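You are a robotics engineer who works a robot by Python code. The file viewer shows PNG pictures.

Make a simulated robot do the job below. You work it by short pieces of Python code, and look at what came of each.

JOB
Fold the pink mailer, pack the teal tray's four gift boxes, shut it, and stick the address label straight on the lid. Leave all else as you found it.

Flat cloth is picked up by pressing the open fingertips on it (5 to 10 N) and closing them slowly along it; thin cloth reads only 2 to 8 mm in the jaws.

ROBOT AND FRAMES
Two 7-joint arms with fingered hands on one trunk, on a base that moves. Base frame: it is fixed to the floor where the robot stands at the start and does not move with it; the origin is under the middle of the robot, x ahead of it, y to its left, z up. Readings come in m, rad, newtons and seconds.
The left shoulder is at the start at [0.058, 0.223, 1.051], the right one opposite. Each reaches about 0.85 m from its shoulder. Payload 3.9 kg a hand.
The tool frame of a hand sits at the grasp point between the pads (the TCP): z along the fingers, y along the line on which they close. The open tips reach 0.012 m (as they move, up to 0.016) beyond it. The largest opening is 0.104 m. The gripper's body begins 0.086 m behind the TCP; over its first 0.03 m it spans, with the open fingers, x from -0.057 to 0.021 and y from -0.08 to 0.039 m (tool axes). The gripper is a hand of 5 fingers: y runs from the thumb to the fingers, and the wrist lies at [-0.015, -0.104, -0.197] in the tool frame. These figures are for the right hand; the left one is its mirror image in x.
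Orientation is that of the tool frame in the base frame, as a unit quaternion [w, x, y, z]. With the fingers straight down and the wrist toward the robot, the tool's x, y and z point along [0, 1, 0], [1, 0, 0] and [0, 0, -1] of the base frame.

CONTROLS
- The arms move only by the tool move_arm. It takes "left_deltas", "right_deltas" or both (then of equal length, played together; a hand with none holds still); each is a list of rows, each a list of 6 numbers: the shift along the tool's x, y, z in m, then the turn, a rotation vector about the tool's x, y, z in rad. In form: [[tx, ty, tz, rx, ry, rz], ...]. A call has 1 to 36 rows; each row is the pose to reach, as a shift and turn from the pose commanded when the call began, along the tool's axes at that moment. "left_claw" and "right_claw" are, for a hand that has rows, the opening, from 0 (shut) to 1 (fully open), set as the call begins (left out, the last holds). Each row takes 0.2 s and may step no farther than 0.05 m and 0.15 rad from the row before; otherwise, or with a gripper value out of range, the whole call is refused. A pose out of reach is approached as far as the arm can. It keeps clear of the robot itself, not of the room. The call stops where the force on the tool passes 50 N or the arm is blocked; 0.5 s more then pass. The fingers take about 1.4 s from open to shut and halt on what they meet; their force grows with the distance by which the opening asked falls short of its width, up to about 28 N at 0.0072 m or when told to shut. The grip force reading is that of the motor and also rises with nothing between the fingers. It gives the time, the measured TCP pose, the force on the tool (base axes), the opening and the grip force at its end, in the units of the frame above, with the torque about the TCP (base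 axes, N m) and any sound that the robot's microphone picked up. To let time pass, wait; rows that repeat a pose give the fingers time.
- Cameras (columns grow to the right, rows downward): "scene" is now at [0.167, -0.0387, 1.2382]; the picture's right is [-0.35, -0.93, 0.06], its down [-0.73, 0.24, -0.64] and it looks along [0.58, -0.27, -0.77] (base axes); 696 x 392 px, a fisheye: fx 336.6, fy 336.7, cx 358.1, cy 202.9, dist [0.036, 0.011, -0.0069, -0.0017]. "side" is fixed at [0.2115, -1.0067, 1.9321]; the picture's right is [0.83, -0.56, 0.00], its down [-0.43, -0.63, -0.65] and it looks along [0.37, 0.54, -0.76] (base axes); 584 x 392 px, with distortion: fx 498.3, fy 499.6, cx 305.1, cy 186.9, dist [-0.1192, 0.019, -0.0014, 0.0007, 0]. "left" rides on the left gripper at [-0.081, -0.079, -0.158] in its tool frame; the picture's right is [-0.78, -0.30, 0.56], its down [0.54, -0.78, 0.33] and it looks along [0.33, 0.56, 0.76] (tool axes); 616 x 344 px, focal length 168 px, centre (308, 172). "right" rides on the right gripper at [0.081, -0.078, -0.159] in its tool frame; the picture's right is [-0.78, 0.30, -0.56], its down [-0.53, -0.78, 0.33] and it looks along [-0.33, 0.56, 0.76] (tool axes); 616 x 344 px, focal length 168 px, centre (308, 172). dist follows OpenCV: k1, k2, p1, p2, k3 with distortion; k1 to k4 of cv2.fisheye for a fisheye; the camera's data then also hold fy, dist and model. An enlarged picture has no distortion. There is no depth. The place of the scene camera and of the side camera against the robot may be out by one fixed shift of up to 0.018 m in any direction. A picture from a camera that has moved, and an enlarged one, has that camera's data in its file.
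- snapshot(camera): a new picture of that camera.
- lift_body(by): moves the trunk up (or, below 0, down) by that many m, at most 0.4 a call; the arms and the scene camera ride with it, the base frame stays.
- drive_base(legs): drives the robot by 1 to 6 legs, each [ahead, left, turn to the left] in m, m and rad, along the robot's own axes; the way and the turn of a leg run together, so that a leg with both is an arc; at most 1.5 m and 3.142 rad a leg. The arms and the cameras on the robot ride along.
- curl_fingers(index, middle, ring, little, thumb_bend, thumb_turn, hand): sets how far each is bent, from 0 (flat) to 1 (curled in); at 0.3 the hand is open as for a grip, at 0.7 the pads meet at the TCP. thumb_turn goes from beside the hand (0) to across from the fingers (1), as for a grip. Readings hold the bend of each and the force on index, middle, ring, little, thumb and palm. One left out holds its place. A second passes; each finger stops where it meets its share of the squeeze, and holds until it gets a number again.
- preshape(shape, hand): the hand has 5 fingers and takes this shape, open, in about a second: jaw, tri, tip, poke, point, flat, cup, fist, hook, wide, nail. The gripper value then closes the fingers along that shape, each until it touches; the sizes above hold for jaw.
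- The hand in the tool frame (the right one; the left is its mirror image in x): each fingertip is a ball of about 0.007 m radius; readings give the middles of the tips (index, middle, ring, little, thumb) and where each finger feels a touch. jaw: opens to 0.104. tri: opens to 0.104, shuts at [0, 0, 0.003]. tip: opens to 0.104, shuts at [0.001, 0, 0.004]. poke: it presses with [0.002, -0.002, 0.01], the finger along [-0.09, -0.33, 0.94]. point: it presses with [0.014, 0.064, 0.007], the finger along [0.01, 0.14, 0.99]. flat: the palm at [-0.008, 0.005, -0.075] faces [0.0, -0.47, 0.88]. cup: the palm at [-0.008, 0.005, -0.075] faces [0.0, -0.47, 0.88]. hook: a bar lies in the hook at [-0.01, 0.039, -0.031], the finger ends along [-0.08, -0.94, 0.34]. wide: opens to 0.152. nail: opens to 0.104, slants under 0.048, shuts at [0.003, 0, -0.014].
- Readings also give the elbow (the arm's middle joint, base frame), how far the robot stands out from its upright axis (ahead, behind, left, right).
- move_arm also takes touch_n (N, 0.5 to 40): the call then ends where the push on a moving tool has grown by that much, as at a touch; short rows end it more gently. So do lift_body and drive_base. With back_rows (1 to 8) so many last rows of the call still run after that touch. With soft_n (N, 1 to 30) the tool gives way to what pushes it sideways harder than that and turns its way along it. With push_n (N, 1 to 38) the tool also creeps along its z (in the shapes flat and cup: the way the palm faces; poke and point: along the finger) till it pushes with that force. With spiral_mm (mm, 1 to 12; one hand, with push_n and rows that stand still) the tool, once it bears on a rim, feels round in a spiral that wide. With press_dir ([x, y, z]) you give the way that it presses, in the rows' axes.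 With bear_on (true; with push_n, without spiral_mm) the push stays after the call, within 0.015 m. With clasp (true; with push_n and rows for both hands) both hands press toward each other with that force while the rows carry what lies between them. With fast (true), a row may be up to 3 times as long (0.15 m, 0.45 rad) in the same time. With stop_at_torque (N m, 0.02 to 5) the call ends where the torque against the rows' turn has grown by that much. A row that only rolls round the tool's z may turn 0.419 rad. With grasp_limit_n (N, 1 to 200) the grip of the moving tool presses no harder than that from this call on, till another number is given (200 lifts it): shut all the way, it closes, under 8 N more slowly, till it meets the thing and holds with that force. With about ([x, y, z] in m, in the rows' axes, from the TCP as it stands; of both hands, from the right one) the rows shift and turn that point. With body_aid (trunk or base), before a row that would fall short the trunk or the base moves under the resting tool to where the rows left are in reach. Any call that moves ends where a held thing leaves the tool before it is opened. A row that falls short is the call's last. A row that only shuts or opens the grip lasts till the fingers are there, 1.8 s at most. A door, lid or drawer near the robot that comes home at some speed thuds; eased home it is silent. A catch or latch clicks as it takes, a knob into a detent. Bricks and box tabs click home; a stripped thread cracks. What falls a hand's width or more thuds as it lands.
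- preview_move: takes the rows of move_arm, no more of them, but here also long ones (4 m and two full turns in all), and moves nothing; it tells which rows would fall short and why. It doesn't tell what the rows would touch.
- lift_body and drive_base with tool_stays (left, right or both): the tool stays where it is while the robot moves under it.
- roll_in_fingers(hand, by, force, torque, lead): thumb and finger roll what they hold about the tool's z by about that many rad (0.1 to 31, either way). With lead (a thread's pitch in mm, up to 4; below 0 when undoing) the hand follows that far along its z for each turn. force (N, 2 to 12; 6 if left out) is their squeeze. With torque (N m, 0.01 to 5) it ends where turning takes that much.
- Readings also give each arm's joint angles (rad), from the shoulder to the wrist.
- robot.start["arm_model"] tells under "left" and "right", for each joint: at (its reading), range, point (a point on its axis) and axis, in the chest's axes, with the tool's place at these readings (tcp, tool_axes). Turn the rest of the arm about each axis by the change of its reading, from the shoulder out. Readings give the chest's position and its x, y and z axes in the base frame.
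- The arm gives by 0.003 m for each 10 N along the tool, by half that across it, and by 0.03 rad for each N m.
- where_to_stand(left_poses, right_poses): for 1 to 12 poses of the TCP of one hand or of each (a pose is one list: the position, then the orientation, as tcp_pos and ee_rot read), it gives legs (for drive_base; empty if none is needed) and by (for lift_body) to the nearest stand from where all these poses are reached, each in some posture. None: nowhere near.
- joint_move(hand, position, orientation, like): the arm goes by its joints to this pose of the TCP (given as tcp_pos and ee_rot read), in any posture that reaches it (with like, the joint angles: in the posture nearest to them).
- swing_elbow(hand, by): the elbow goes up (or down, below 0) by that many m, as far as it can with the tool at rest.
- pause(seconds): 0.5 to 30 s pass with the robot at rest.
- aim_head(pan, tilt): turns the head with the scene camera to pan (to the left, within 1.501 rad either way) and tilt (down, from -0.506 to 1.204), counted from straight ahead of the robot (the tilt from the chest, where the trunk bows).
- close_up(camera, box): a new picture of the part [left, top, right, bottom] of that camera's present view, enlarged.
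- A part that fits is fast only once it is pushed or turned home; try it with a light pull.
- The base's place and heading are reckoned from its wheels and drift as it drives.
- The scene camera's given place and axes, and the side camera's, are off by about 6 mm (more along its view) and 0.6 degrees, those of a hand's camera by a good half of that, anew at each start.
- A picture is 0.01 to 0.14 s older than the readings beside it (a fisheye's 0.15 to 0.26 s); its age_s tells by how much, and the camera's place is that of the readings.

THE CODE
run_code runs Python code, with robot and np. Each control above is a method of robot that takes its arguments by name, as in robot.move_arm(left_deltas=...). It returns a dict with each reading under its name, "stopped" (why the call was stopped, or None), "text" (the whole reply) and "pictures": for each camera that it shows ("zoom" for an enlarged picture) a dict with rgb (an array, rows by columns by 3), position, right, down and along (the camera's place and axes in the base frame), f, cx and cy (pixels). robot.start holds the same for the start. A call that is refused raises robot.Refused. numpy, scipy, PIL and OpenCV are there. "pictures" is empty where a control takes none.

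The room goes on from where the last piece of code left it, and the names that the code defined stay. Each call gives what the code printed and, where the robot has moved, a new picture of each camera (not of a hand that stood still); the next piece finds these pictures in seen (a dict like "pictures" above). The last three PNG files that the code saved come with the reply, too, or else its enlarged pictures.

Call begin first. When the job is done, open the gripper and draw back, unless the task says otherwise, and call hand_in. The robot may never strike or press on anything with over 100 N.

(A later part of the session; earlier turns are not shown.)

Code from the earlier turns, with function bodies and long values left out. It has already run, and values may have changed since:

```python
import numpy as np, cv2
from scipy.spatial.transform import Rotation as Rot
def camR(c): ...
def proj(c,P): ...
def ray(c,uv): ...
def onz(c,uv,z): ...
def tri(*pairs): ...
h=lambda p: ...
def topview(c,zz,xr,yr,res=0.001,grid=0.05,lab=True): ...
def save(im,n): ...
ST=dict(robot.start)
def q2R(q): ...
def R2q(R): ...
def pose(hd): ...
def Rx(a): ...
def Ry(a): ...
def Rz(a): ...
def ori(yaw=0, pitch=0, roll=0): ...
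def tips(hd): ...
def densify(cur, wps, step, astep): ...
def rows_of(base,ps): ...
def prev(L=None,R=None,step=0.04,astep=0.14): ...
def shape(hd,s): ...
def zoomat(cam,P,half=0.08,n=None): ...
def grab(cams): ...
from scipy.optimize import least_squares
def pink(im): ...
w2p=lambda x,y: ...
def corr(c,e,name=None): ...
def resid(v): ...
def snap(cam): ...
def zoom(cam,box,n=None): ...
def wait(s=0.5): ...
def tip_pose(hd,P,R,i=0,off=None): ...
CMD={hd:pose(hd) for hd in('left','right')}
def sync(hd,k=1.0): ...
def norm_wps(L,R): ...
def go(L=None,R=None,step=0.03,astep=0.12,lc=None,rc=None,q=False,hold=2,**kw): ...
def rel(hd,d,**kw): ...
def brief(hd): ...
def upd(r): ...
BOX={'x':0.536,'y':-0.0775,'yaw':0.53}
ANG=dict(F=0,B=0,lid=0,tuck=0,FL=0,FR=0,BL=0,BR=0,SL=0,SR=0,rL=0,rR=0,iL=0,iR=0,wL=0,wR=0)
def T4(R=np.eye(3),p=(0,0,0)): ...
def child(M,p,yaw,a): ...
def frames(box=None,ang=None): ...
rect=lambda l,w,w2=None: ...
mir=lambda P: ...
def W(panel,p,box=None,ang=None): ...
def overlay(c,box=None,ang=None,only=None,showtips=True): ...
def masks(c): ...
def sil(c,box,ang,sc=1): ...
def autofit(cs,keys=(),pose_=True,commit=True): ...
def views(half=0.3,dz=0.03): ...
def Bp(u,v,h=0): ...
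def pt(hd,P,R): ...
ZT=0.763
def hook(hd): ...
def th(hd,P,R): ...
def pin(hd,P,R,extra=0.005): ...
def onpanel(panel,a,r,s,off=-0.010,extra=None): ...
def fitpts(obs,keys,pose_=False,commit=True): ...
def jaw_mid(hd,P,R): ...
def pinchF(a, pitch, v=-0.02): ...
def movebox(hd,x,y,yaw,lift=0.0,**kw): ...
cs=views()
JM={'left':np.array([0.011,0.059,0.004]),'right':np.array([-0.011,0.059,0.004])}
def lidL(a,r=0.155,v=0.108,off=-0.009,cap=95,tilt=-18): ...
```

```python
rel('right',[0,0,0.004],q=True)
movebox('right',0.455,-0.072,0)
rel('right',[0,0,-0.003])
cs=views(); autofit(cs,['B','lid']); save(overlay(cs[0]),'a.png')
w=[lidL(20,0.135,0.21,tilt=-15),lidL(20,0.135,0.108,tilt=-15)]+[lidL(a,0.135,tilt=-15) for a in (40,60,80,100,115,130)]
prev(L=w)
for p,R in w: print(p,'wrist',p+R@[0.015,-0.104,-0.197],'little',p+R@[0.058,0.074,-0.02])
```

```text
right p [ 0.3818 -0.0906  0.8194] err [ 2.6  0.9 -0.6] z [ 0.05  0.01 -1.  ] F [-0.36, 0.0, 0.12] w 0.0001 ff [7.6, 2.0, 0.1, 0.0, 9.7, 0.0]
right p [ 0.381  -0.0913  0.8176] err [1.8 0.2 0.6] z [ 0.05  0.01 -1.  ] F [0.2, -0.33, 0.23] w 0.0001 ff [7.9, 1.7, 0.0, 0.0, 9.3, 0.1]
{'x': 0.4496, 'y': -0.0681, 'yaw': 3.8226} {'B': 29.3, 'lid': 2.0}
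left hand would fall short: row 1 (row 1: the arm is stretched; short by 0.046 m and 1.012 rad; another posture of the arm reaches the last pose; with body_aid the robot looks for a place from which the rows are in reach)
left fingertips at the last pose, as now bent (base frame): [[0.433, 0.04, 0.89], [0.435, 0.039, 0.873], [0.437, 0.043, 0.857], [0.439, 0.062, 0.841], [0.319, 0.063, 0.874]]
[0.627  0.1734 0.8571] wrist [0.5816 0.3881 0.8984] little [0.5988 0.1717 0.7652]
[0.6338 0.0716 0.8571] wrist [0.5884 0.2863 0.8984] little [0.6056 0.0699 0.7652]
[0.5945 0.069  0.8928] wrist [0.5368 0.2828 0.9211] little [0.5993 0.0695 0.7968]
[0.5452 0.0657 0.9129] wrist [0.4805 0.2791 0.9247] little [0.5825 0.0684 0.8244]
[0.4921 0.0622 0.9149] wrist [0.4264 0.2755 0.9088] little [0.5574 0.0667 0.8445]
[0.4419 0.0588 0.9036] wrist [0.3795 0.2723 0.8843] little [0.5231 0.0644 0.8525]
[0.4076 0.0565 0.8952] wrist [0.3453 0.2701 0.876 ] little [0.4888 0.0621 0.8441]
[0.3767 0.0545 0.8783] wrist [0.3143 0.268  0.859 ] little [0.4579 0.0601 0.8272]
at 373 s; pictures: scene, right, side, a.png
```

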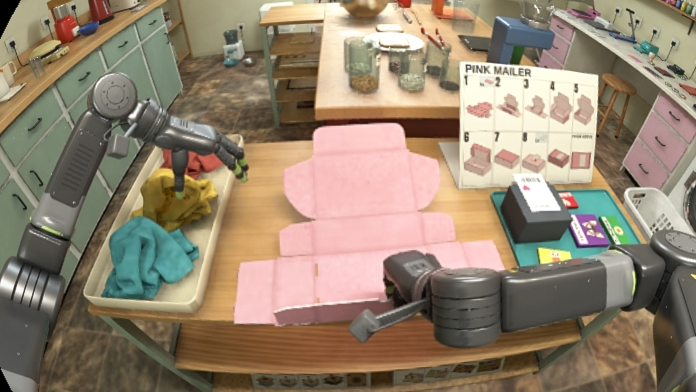

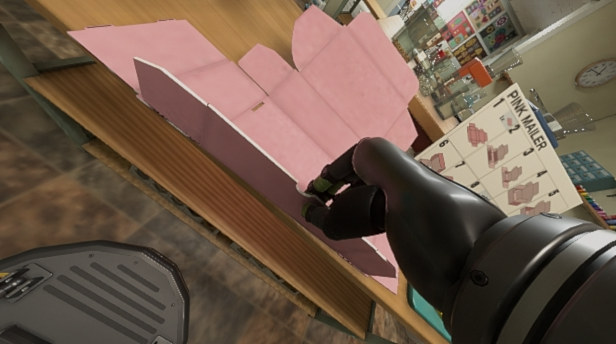

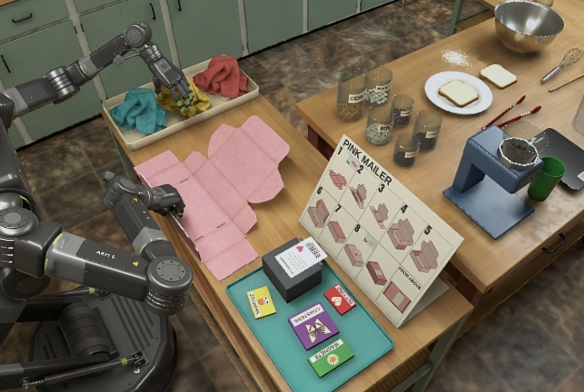

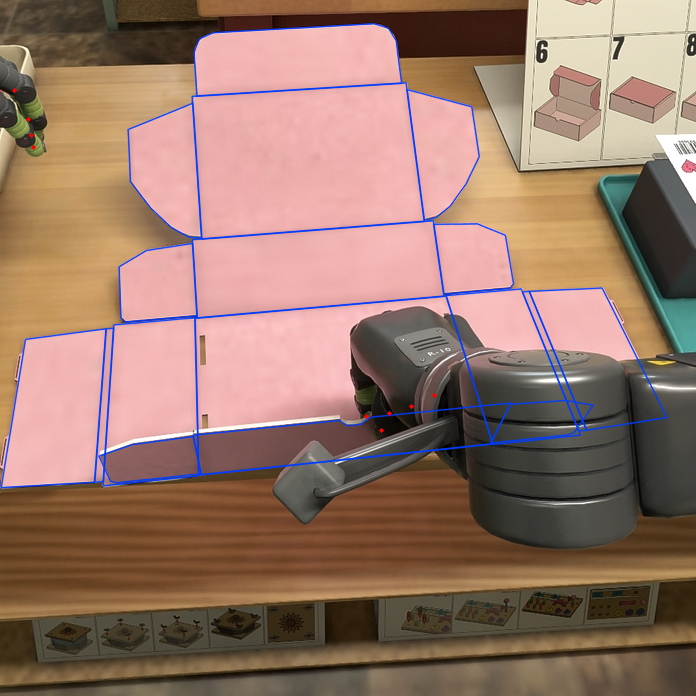

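```python
AM=robot.start['arm_model']
def fk(hd,q,pts=False):
    m=AM[hd]; M=np.eye(4); M[:3,:3]=np.array(ST['chest axes']).T; M[:3,3]=ST['chest position']; P=[];A=[]
    for i in range(7):
        a=np.array(m['axis'][i]);p=np.array(m['point'][i]); P.append(M[:3,:3]@p+M[:3,3]); A.append(M[:3,:3]@a)
        R=Rot.from_rotvec(a/np.linalg.norm(a)*(q[i]-m['at'][i])).as_matrix(); M=M@T4(R,p-R@p)
    p=M[:3,:3]@m['tcp']+M[:3,3]; R=M[:3,:3]@np.array(m['tool_axes']).T
    return (p,R,np.array(P),np.array(A)) if pts else (p,R)
def ik(hd,p,R,q0):
    lo,hi=np.array(AM[hd]['range']).T; q0=np.clip(q0,lo+1e-3,hi-1e-3)
    def res(q):
        a,b=fk(hd,q); return np.r_[(a-p)*100,Rot.from_matrix(b@R.T).as_rotvec()*20,(q-q0)*0.1]
    s=least_squares(res,q0,bounds=(lo,hi)); return s.x,np.linalg.norm(s.fun[:3])/100,np.linalg.norm(s.fun[3:6])/20
def plan(hd,w):
    q=np.array(ST[hd+'_joint angles']); cur=CMD[hd]
    for x in w:
        for y in densify({hd:cur},{hd:[x]},0.06,0.3)[hd]: q,e,ea=ik(hd,*y,q)
        cur=x; P=fk(hd,q,True)[2]; print(q.round(2),'err %.3f %.2f'%(e,ea),'elbow',P[3].round(2),'wrist',P[5].round(3))
print(fk('left',ST['left_joint angles'])[0],ST['left_tcp_pos'],ST['left_joint angles'])
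w=[lidL(45,0.135,0.20,tilt=20),lidL(25,0.135,0.19,tilt=10),lidL(25,0.135,0.108,tilt=-5)]+[lidL(a,0.135,tilt=-12) for a in (40,60,80,100,115,130)]
plan('left',w); prev(L=w)
```

```text
[0.5488 0.2214 0.9279] [0.5498, 0.2203, 0.9286] [1.096, 0.658, -0.592, 1.424, 1.442, -1.574, -0.705]
[ 0.56  0.44 -0.28  1.79  0.84 -1.2   1.82] err 0.000 0.00 elbow [0.19 0.36 0.87] wrist [0.441 0.265 1.007]
[ 0.79  0.36 -0.27  1.3   1.12 -1.38  1.67] err 0.000 0.00 elbow [0.25 0.33 0.9 ] wrist [0.537 0.298 0.988]
[ 0.81  0.21 -0.22  1.1   1.28 -1.32  1.47] err 0.000 0.00 elbow [0.26 0.29 0.9 ] wrist [0.561 0.263 0.942]
[ 0.68  0.21 -0.14  1.26  1.38 -1.28  1.23] err 0.000 0.00 elbow [0.23 0.29 0.87] wrist [0.529 0.277 0.931]
[ 0.5   0.22 -0.09  1.55  1.39 -1.17  1.  ] err 0.000 0.00 elbow [0.18 0.29 0.84] wrist [0.47  0.273 0.931]
[ 0.31  0.19 -0.03  1.74  1.46 -1.09  0.65] err 0.000 0.00 elbow [0.13 0.28 0.81] wrist [0.414 0.269 0.911]
[ 0.15  0.14  0.02  1.85  1.56 -1.07  0.29] err 0.000 0.00 elbow [0.08 0.27 0.8 ] wrist [0.367 0.266 0.883]
[ 0.04  0.13  0.03  1.94  1.57 -1.06  0.27] err 0.000 0.00 elbow [0.04 0.27 0.8 ] wrist [0.333 0.264 0.875]
[-0.07  0.12  0.03  1.98  1.59 -1.06  0.2 ] err 0.000 0.00 elbow [0.   0.26 0.8 ] wrist [0.302 0.262 0.858]
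every row is in reach
left fingertips at the last pose, as now bent (base frame): [[0.432, 0.04, 0.89], [0.435, 0.039, 0.873], [0.437, 0.043, 0.857], [0.438, 0.062, 0.841], [0.318, 0.057, 0.874]]
at 373 s; pictures: scene, side
```

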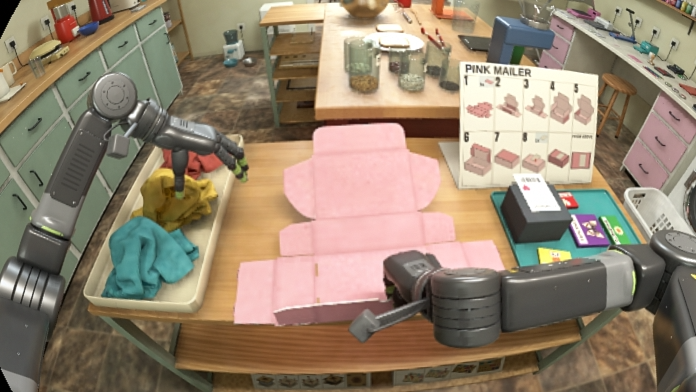

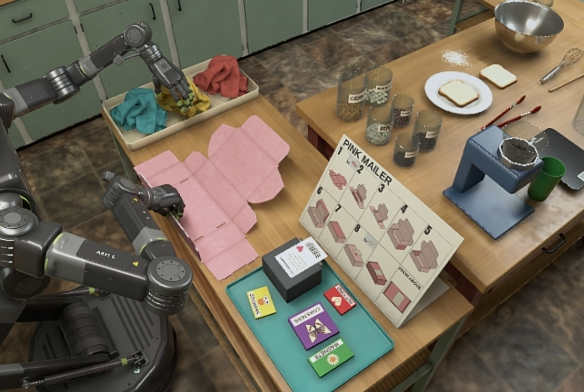

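```python
go(L=[lidL(55,0.135,0.21,tilt=20),lidL(24,0.135,0.19,tilt=10)],step=0.02); print(ST['left_elbow'],ST['left_joint angles'])
cs=views(); save(overlay(cs[0]),'a.png'); save(overlay(cs[1]),'b.png')
print(tips('left'))
```

```text
left p [0.6212 0.1272 0.8666] err [-0.6 -0.2 -0.9] z [ 0.14 -0.98 -0.16] F [0.07, -0.1, -0.34] w 0.1015 ff [0.0, 0.0, 0.1, 0.0, 0.0, 0.0]
[0.2462, 0.3435, 0.9097] [0.805, 0.391, -0.328, 1.281, 1.176, -1.344, 1.695]
[[0.6491 0.1372 0.8165]
 [0.6338 0.1345 0.8089]
 [0.6202 0.1378 0.8025]
 [0.6015 0.1542 0.8026]
 [0.5987 0.1136 0.9191]]
at 379 s; pictures: scene, left, side, a.png, b.png
```

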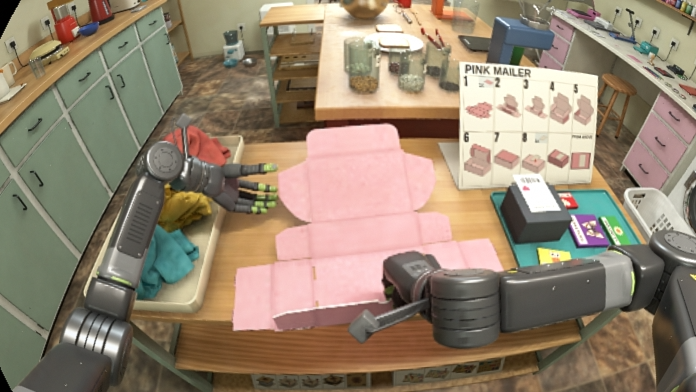

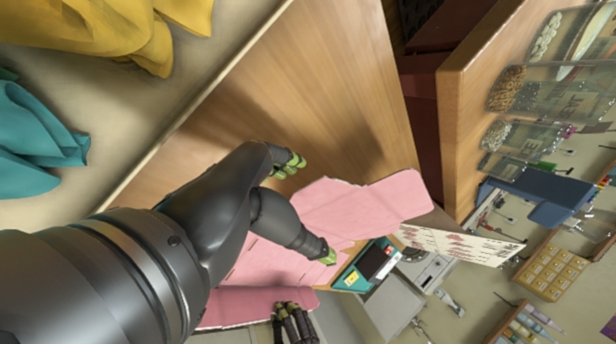

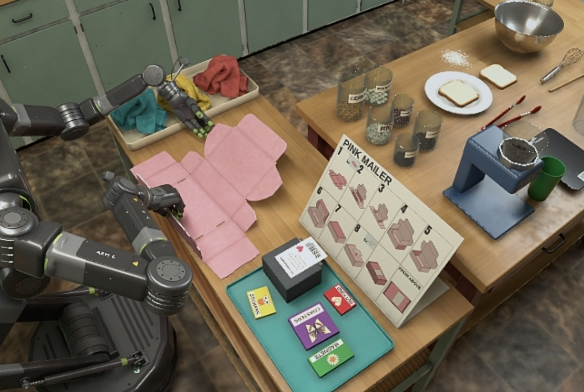

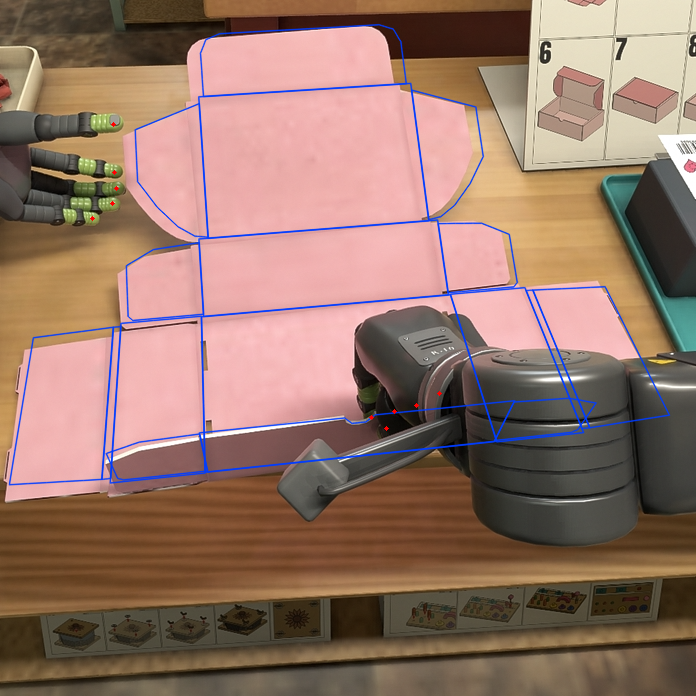

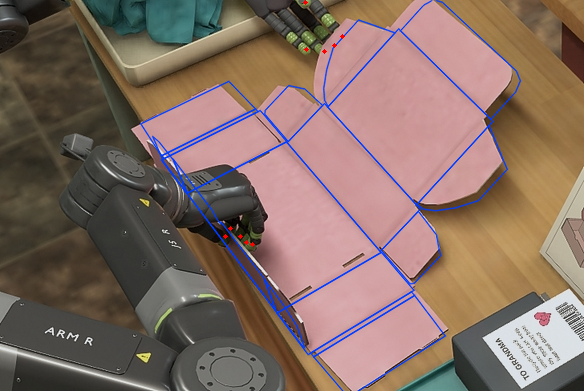

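```python
rel('right',[0,0,-0.002])
cs=views(); autofit(cs,['B','lid'])
go(L=[lidL(24,0.135,0.19,tilt=10),lidL(24,0.135,0.108,tilt=-5),lidL(27,0.135,0.108,tilt=-6)],step=0.012)
go(R=CMD['right'],rc=0.45,hold=4)
rel('right',[0.0,0,0.06],q=True)
go(R=([0.46,-0.15,0.89],ori(80)),rc=1.0)
cs=views(); autofit(cs,['B','lid']); save(overlay(cs[0]),'a.png'); save(overlay(cs[1]),'b.png')
```

```text
right p [ 0.3802 -0.0921  0.8168] err [ 1.  -0.6  1.8] z [ 0.05  0.01 -1.  ] F [0.2, -0.97, 3.06] w 0.0001 ff [9.4, 0.9, 0.2, 0.0, 10.7, 0.0]
{'x': 0.4464, 'y': -0.0651, 'yaw': 6.108} {'B': 30.4, 'lid': 0.6}
left p [0.6122 0.0708 0.8726] err [-0.3 -0.5 -0.4] z [ 0.06 -0.99  0.09] F [-0.28, -0.25, -0.57] w 0.1015 ff [0.1, 0.0, 0.0, 0.0, 0.0, 0.1]
right p [ 0.3795 -0.0923  0.8141] err [ 0.2 -0.6 -0.6] z [ 0.05  0.01 -1.  ] F [0.18, -0.16, 0.79] w 0.0463 ff [0.0, 0.0, 0.0, 0.1, 0.0, 0.1]
right p [ 0.46   -0.1501  0.8887] err [ 0.  -0.1 -0.9] z [-0. -0. -1.] F [-0.09, -0.1, -0.42] w 0.1021 ff [0.1, 0.1, 0.0, 0.1, 0.1, 0.1]
{'x': 0.4466, 'y': -0.0651, 'yaw': 6.1328} {'B': 32.3, 'lid': 1.1}
at 388 s; pictures: scene, right, left, side, a.png, b.png
```

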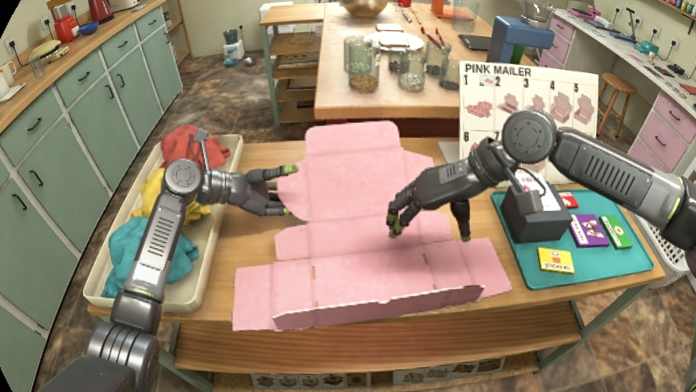

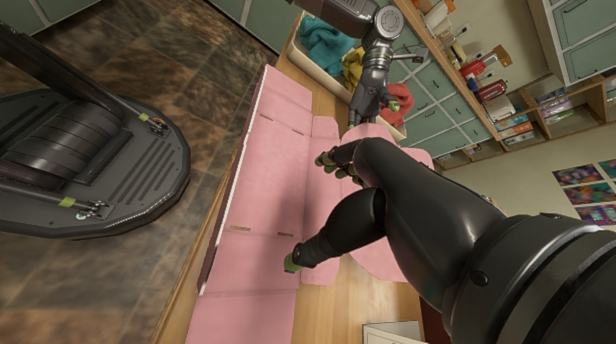

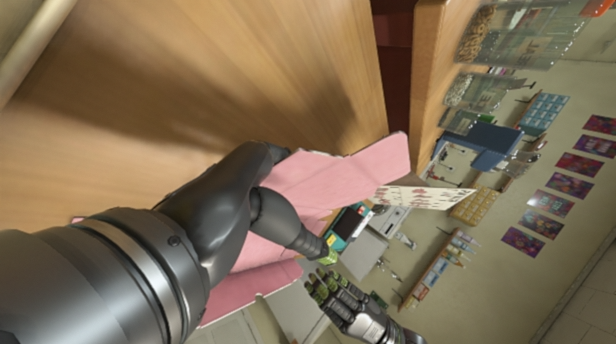

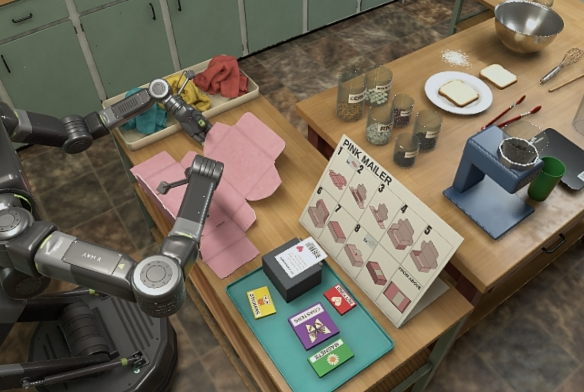

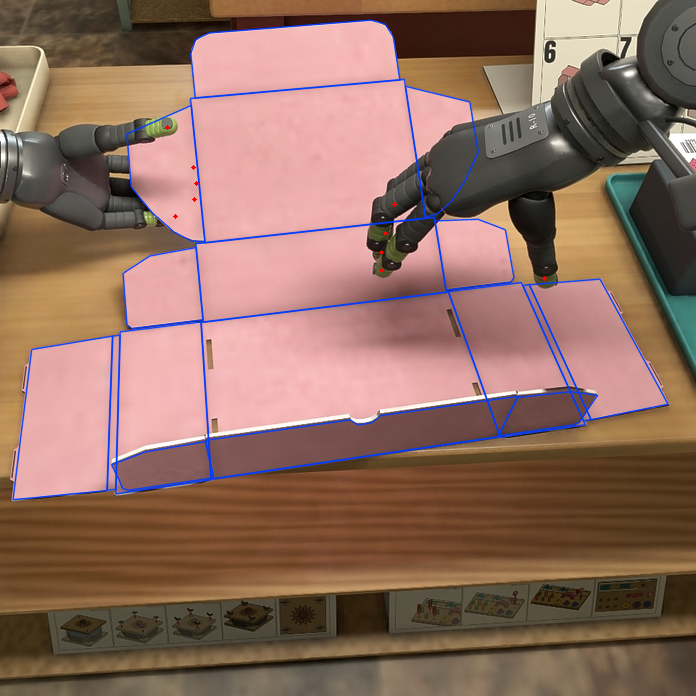

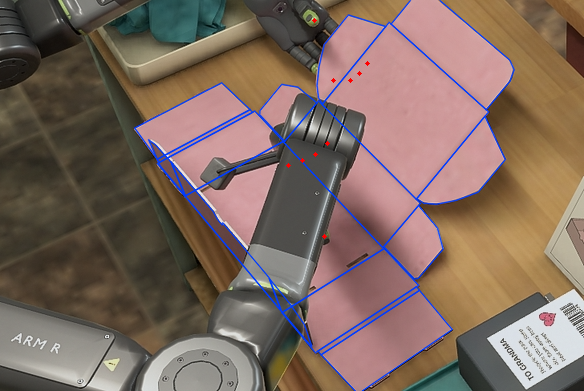

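```python
Rr=ori(BOX['yaw']+85,1.2)
p,_=jaw_mid('right',Bp(0.014,0.012,0.006),Rr)
pin('right',[p[0],p[1],ZT],Rr,extra=0.010)
go(L=[lidL(a,0.135,tilt=max(-12,-6-(a-27)*0.4)) for a in range(30,61,5)],step=0.01,hold=4); print(ST.get('left_touch'),ST['right_finger forces'],ST['left_elbow'])
ANG['B']=58; cs=views(); autofit(cs,['B','lid','wL']); save(overlay(cs[0]),'a.png'); save(overlay(cs[1]),'b.png')
```

```text
STOPPED: stopped in row 9 (right hand): the force on the tool changed by as much as was asked; the commanded pose now lies on the row's line, as far along as the tool got
right p [ 0.4505 -0.11    0.773 ] err [ 0.2 -1.1  9.6] z [ 0.01  0.03 -1.  ] F [-2.79, -4.41, 18.69] w 0.0938 ff [0.0, 12.1, 0.0, 0.0, 7.3, 0.1]
left p [0.5362 0.0679 0.9133] err [-0.1 -1.5 -0.1] z [-0.07 -0.99  0.1 ] F [1.15, 0.43, -0.66] w 0.101 ff [1.0, 0.0, 0.1, 0.0, 0.1, 0.1]
[[-0.0054, 0.0444, 0.0066], None, None, None, None] [0.0, 12.7, 0.1, 0.0, 5.8, 0.0] [0.1691, 0.3109, 0.8385]
{'x': 0.4472, 'y': -0.0651, 'yaw': 6.2144} {'B': 61.6, 'lid': 4.5, 'wL': 3.6}
at 401 s; pictures: scene, right, left, side, a.png, b.png
```

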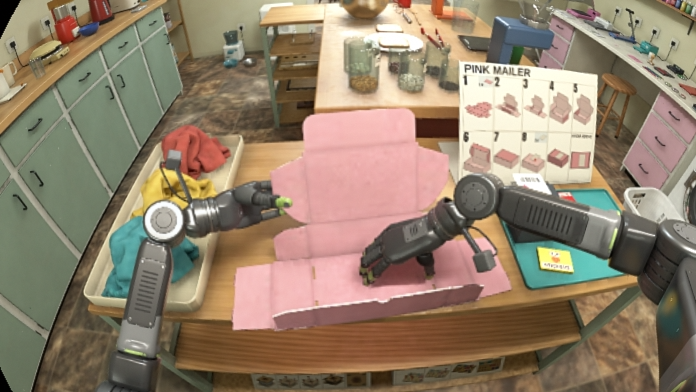

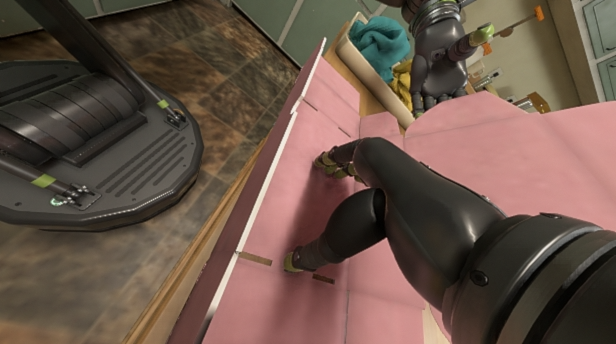

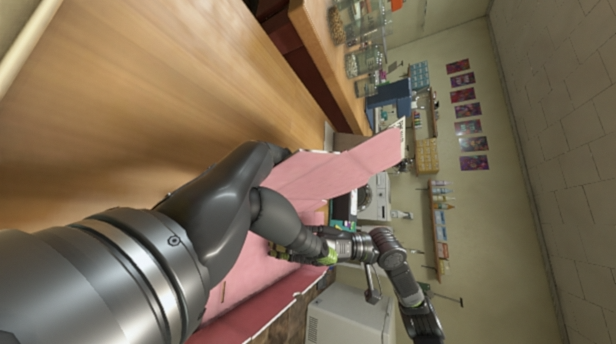

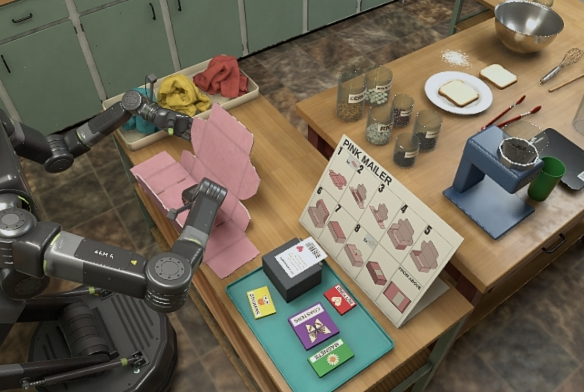

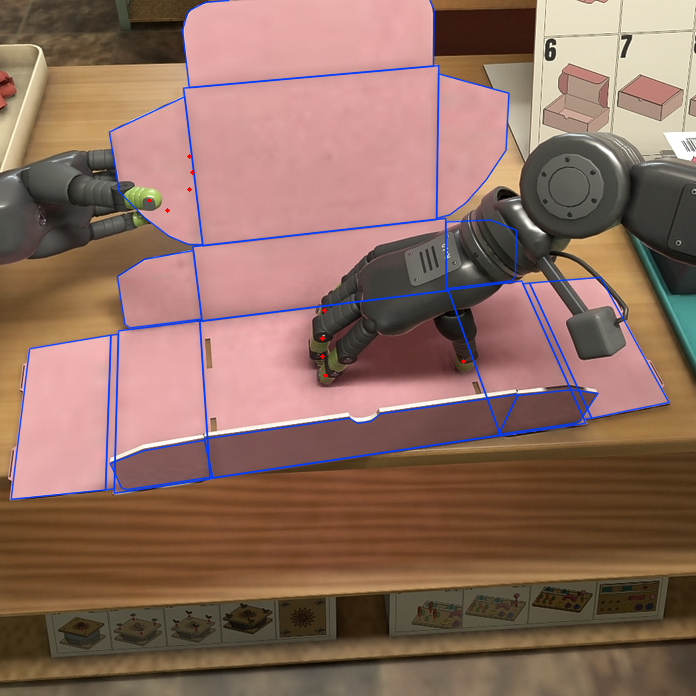

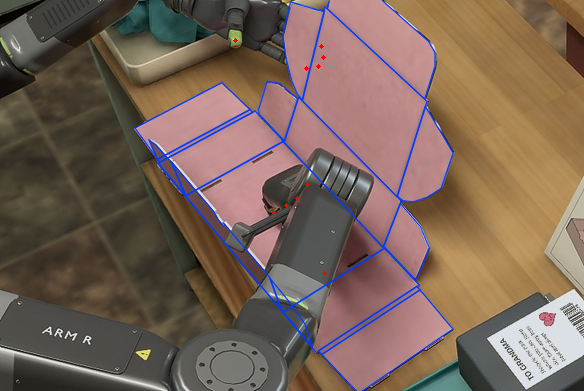

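```python
go(L=[lidL(a,0.135,tilt=-12) for a in range(64,81,4)],step=0.01,hold=4); print(ST.get('left_touch'),ST['right_finger forces'],ST['left_elbow'])
go(L=[lidL(a,0.135,tilt=-12) for a in range(75,47,-5)],step=0.01,hold=4)
rel('right',[0,0,0.025],q=True)
Rr=ori(BOX['yaw']+12,1.2)
P=Bp(0.0,-0.222,0)
go(R=[(CMD['right'][0]+[0,-0.06,0.07],ori(70)),(P+[0,0,0.10],Rr)],q=True)
ANG['B']=58; cs=views(); autofit(cs,['B','lid'])
P=Bp(0.0,-0.225,0)
go(R=(P+[0,0,0.03],Rr),q=True); print(np.array([np.linalg.inv(frames()['base'])@np.r_[t,1] for t in tips('right')])[:,:3])
cs=views(); save(overlay(cs[0]),'a.png'); save(overlay(cs[1]),'b.png')
```

```text
left p [0.4819 0.0627 0.9152] err [-1.7 -1.1  0.1] z [-0.1  -0.99  0.04] F [1.04, 0.24, -0.19] w 0.1014 ff [1.1, 0.0, 0.0, 0.1, 0.1, 0.0]
[[-0.0051, 0.0448, 0.0064], None, None, None, None] [0.0, 11.5, 0.0, 0.0, 5.8, 0.0] [0.1111, 0.3076, 0.8182]
left p [0.5616 0.0721 0.9047] err [-0.5 -0.2 -0.9] z [-0.06 -0.99  0.13] F [0.47, 0.28, -0.47] w 0.1034 ff [0.5, 0.0, 0.0, 0.1, 0.1, 0.0]
{'x': 0.4438, 'y': -0.0663, 'yaw': 7.756} {'B': 46.6, 'lid': 7.8}
[[ 0.0562 -0.2095  0.0252]
 [ 0.06   -0.2277  0.0248]
 [ 0.0615 -0.2426  0.0289]
 [ 0.0625 -0.2587  0.0482]
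 [-0.0585 -0.2373  0.0245]]
at 416 s; pictures: scene, right, left, side, a.png, b.png
```

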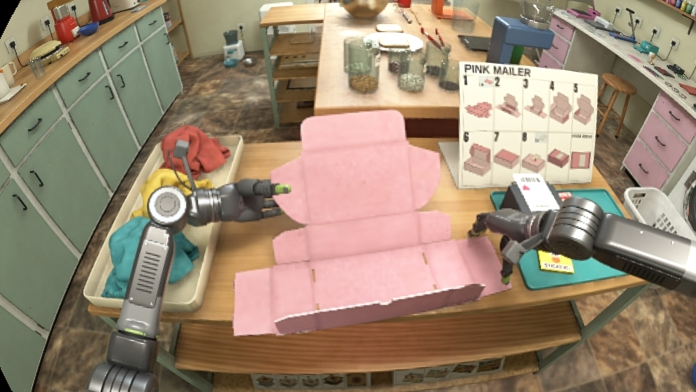

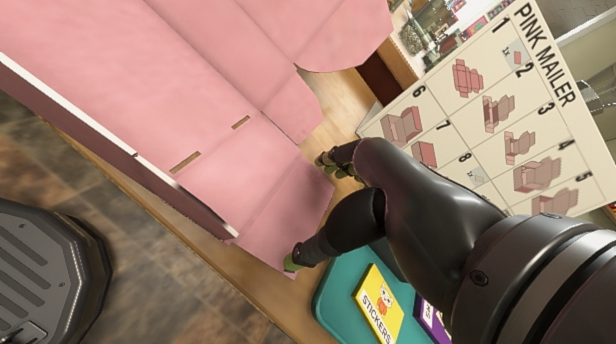

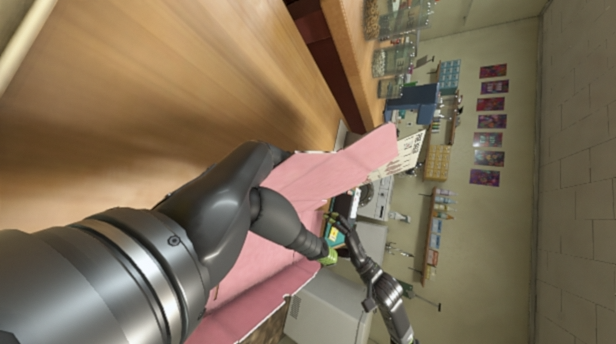

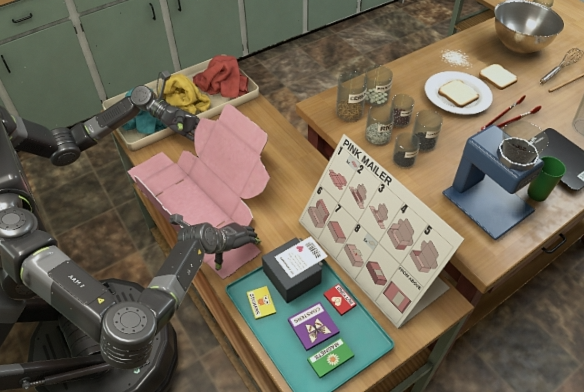

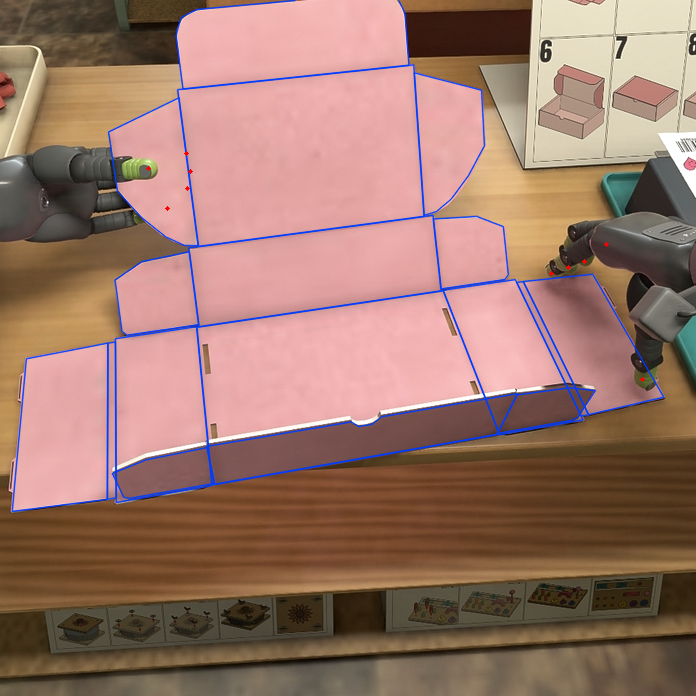

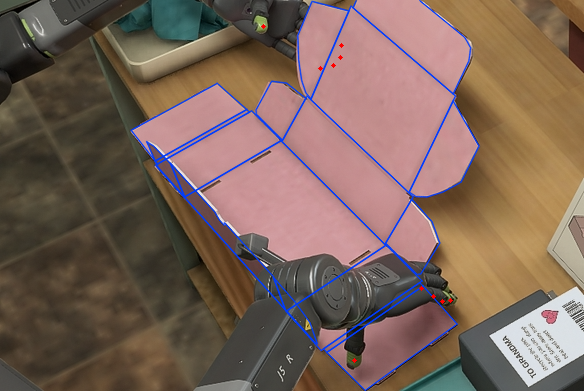

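```python
go(R=CMD['right'],rc=0.85,q=True)
pin('right',[P[0],P[1],ZT],Rr,extra=0.011)
print(np.array([np.linalg.inv(frames()['base'])@np.r_[t,1] for t in tips('right')])[:,:3])
go(L=[lidL(a,0.125,v=0.10,tilt=-12,cap=100) for a in range(50,106,5)],step=0.01,hold=4); print(ST.get('left_touch'),ST['right_finger forces'],ST['left_elbow'])
ANG['B']=105;ANG['lid']=8; cs=views(0.33,0.08); autofit(cs,['B','lid','wL']); save(overlay(cs[0]),'a.png'); save(overlay(cs[1]),'b.png')
```

```text
STOPPED: stopped in row 9 (right hand): the force on the tool changed by as much as was asked; the commanded pose now lies on the row's line, as far along as the tool got
right p [ 0.4747 -0.2892  0.7731] err [ 0.4 -0.2 10.3] z [ 0.02 -0.   -1.  ] F [-1.88, -2.1, 21.12] w 0.0875 ff [0.0, 9.8, 0.0, 0.0, 12.0, 0.0]
[[ 0.05   -0.2106  0.0074]
 [ 0.0515 -0.2271  0.007 ]
 [ 0.0562 -0.2422  0.0118]
 [ 0.0583 -0.258   0.0271]
 [-0.0525 -0.235   0.0064]]
left p [0.4166 0.0488 0.8855] err [-2.1  1.2 -1.5] z [-0.08 -1.   -0.04] F [1.12, 0.47, 0.05] w 0.1011 ff [0.9, 0.0, 0.1, 0.0, 0.0, 0.0]
[[-0.0052, 0.0455, 0.0062], None, None, None, None] [0.0, 5.3, 0.0, 0.1, 14.8, 0.0] [0.0371, 0.297, 0.8059]
{'x': 0.4421, 'y': -0.0649, 'yaw': 8.4517} {'B': 104.1, 'lid': 5.5, 'wL': 3.7}
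at 430 s; pictures: scene, right, left, side, a.png, b.png
```

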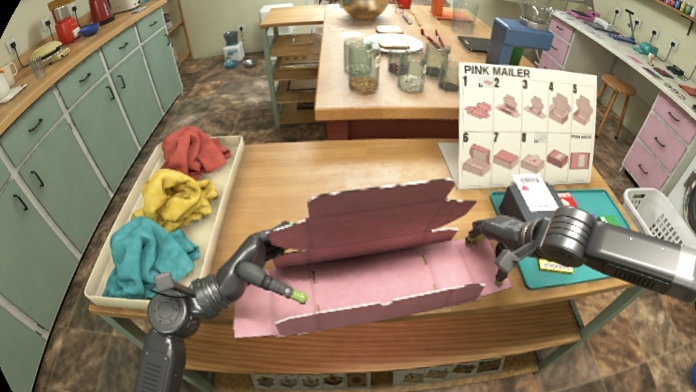

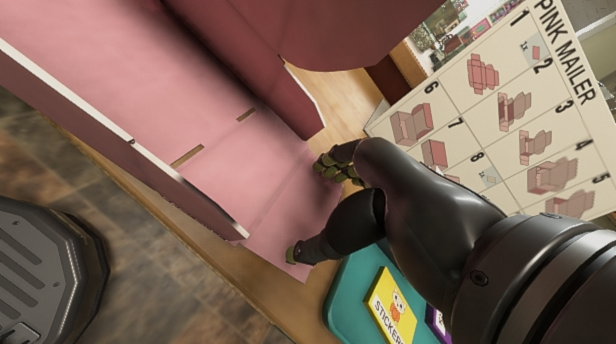

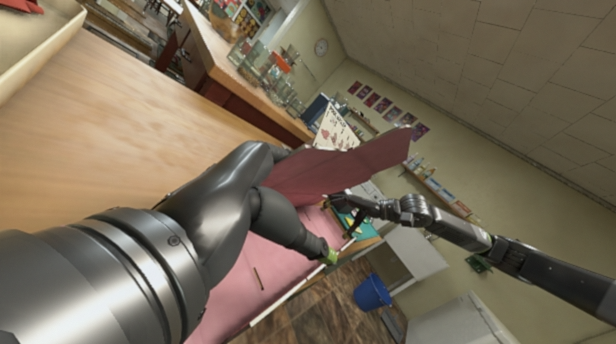

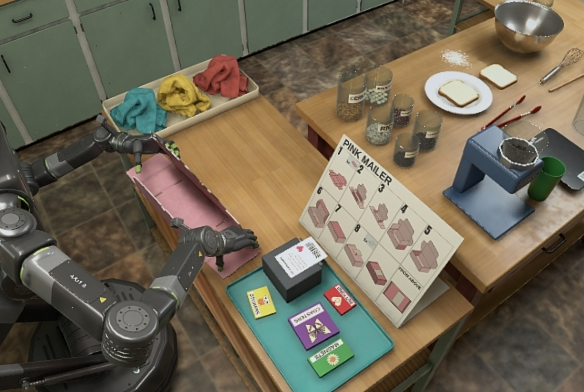

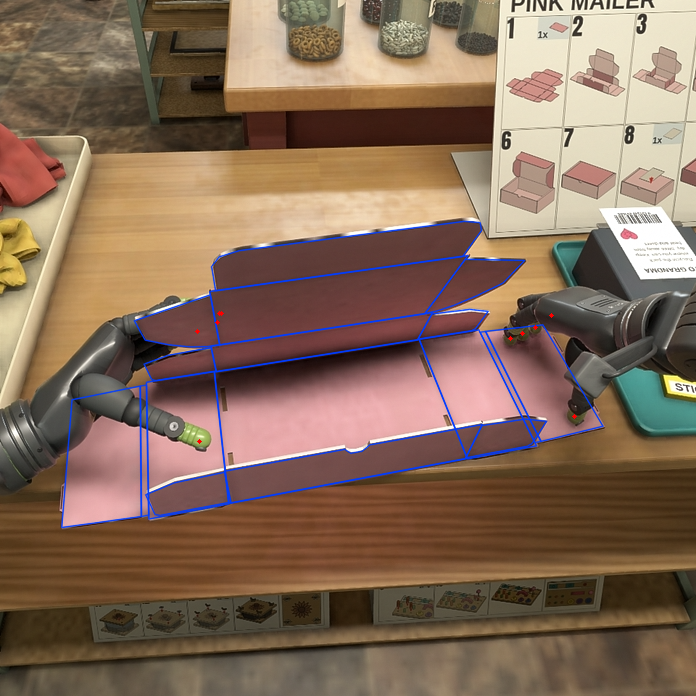

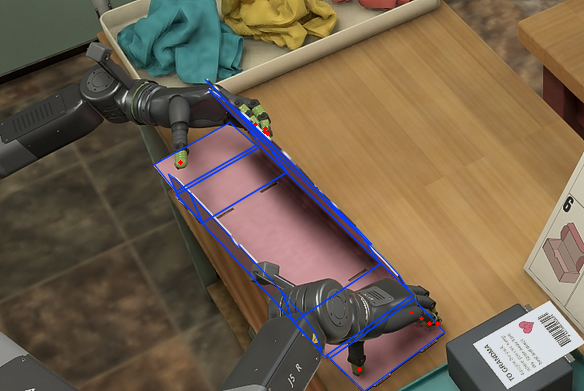

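```python
go(L=[lidL(a,0.125,v=0.10,tilt=-12,cap=100) for a in [108,112,116,120,124,127]],step=0.01,hold=4); print(ST.get('left_touch'),ST['right_finger forces'],ST['left_elbow'])
ANG['B']=125; cs=views(0.33,0.08); autofit(cs,['B','lid','wL']); save(overlay(cs[0]),'a.png')
go(L=[lidL(a,0.125,v=0.10,tilt=-12,cap=100) for a in range(122,74,-6)],step=0.01,hold=4)
wait(1)
ANG['B']=90;ANG['lid']=2; cs=views(0.33,0.1); autofit(cs,['B','lid','wL']); save(overlay(cs[0]),'b.png'); save(overlay(cs[1]),'c.png')
```

```text
left p [0.3715 0.0441 0.8704] err [-0.1  2.   1.2] z [-0.06 -1.   -0.04] F [2.37, 1.48, 0.63] w 0.1041 ff [0.0, 0.0, 0.1, 2.4, 0.0, 0.0]
[None, None, None, [0.047, 0.0408, -0.0296], None] [0.0, 6.6, 0.1, 0.1, 13.1, 0.0] [-0.0106, 0.2927, 0.8088]
{'x': 0.4343, 'y': -0.0657, 'yaw': 10.2168} {'B': 126.4, 'lid': 4.9, 'wL': 10.6}
left p [0.4609 0.0563 0.9044] err [-0.3 -0.6 -0.6] z [-0.03 -1.    0.04] F [-0.07, 0.14, -0.01] w 0.1041 ff [0.0, 0.1, 0.1, 0.0, 0.1, 0.0]
{'x': 0.434, 'y': -0.0649, 'yaw': 10.5091} {'B': 87.4, 'lid': 1.8, 'wL': 3.8}
at 437 s; pictures: scene, left, side, a.png, b.png, c.png
```

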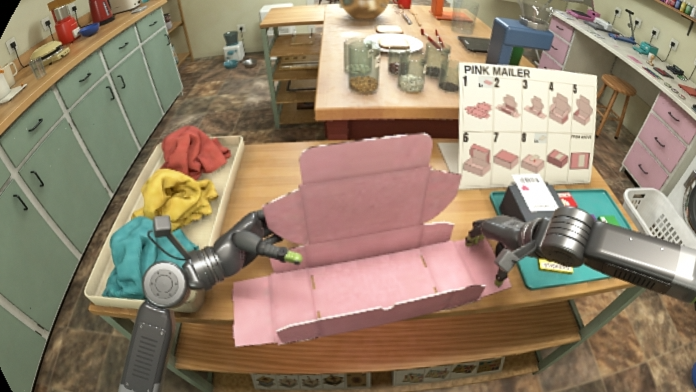

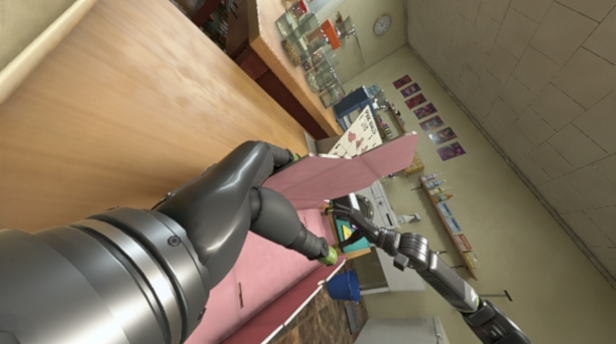

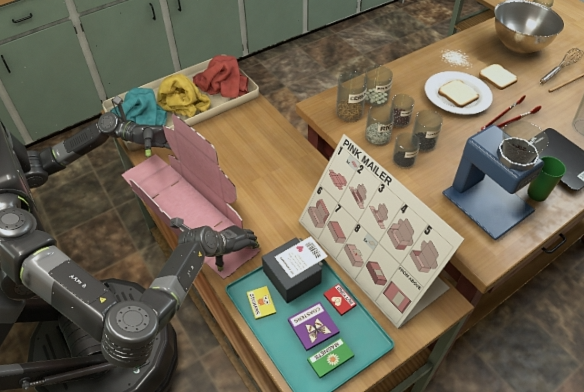

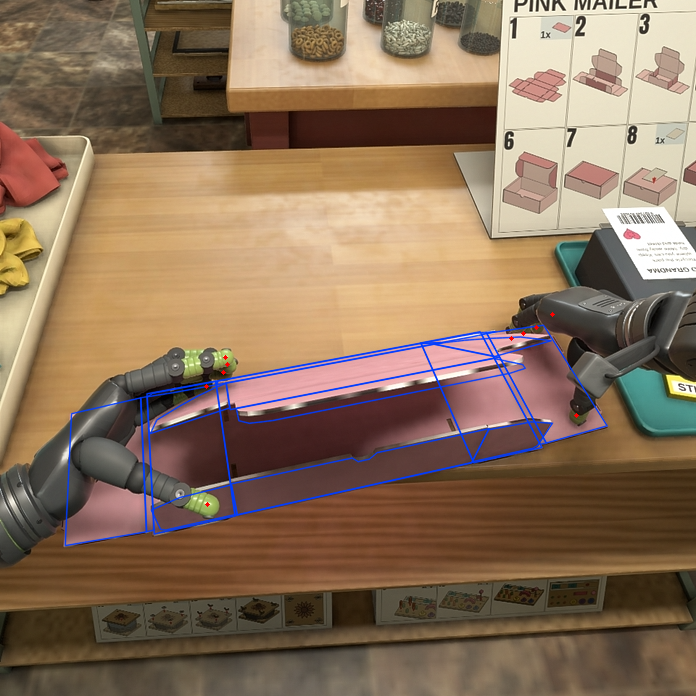

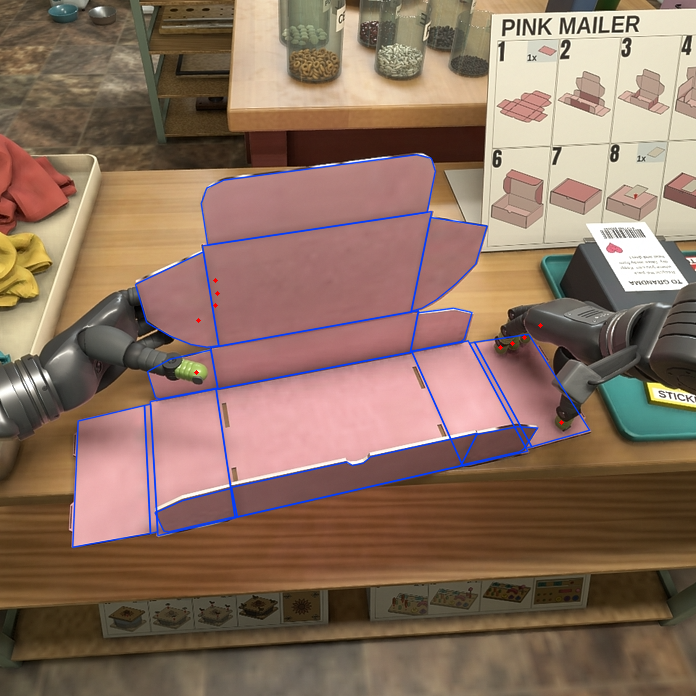

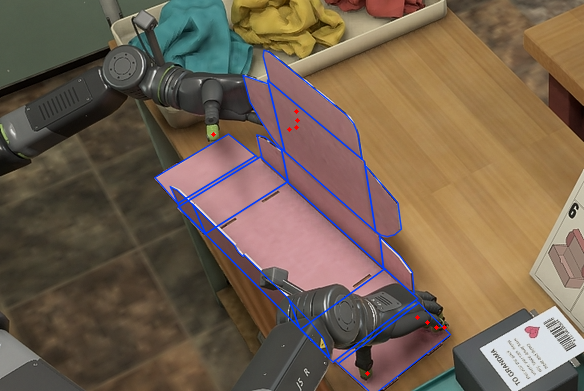

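```python
def toB(P): return (np.c_[np.atleast_2d(P),np.ones(len(np.atleast_2d(P)))]@np.linalg.inv(frames()['base']).T)[:,:3]
p,R=CMD['left']; d=Rz(BOX['yaw'])@[0,1,0]
go(L=[(p+0.085*d+[0,0,0.03],R),(p+0.12*d+[-0.02,0,0.05],R)],step=0.015,q=True)
w=[([0.42,0.21,0.93],ori(-40,5))]; plan('left',w); prev(L=w)
go(L=w,step=0.02)
rel('right',[0,0,0.11],q=True)
r=upd(robot.lift_body(by=0.045)); wait(0.6); sync('left'); sync('right'); print(ST['chest position'],ST['left_joint angles'],ST['right_joint angles'])
shape('left','point'); wait(0.5)
cs=views(0.33,0.08); autofit(cs,['B','lid','F']); save(overlay(cs[0]),'a.png')
```

```text
[ 0.62  0.9  -0.3   2.22  1.17 -1.43  0.12] err 0.000 0.00 elbow [0.15 0.48 0.95] wrist [0.337 0.299 1.117]
every row is in reach
left fingertips at the last pose, as now bent (base frame): [[0.462, 0.167, 0.932], [0.474, 0.179, 0.931], [0.483, 0.192, 0.935], [0.49, 0.207, 0.953], [0.375, 0.248, 0.923]]
left p [0.4193 0.2112 0.931 ] err [-0.5  0.8  0.7] z [ 0.06 -0.05 -1.  ] F [-0.17, -0.13, -0.09] w 0.1041 ff [0.0, 0.1, 0.0, 0.1, 0.0, 0.1]
[-0.0174, -0.0, 1.174] [0.665, 0.983, -0.438, 2.18, 1.206, -1.326, 0.138] [0.927, 1.19, -0.948, 1.995, 1.061, -1.038, 0.468]
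{'x': 0.4337, 'y': -0.0652, 'yaw': 10.2665} {'B': 87.1, 'lid': 2.2, 'F': 91.4}
at 450 s; pictures: scene, right, left, side, a.png
```

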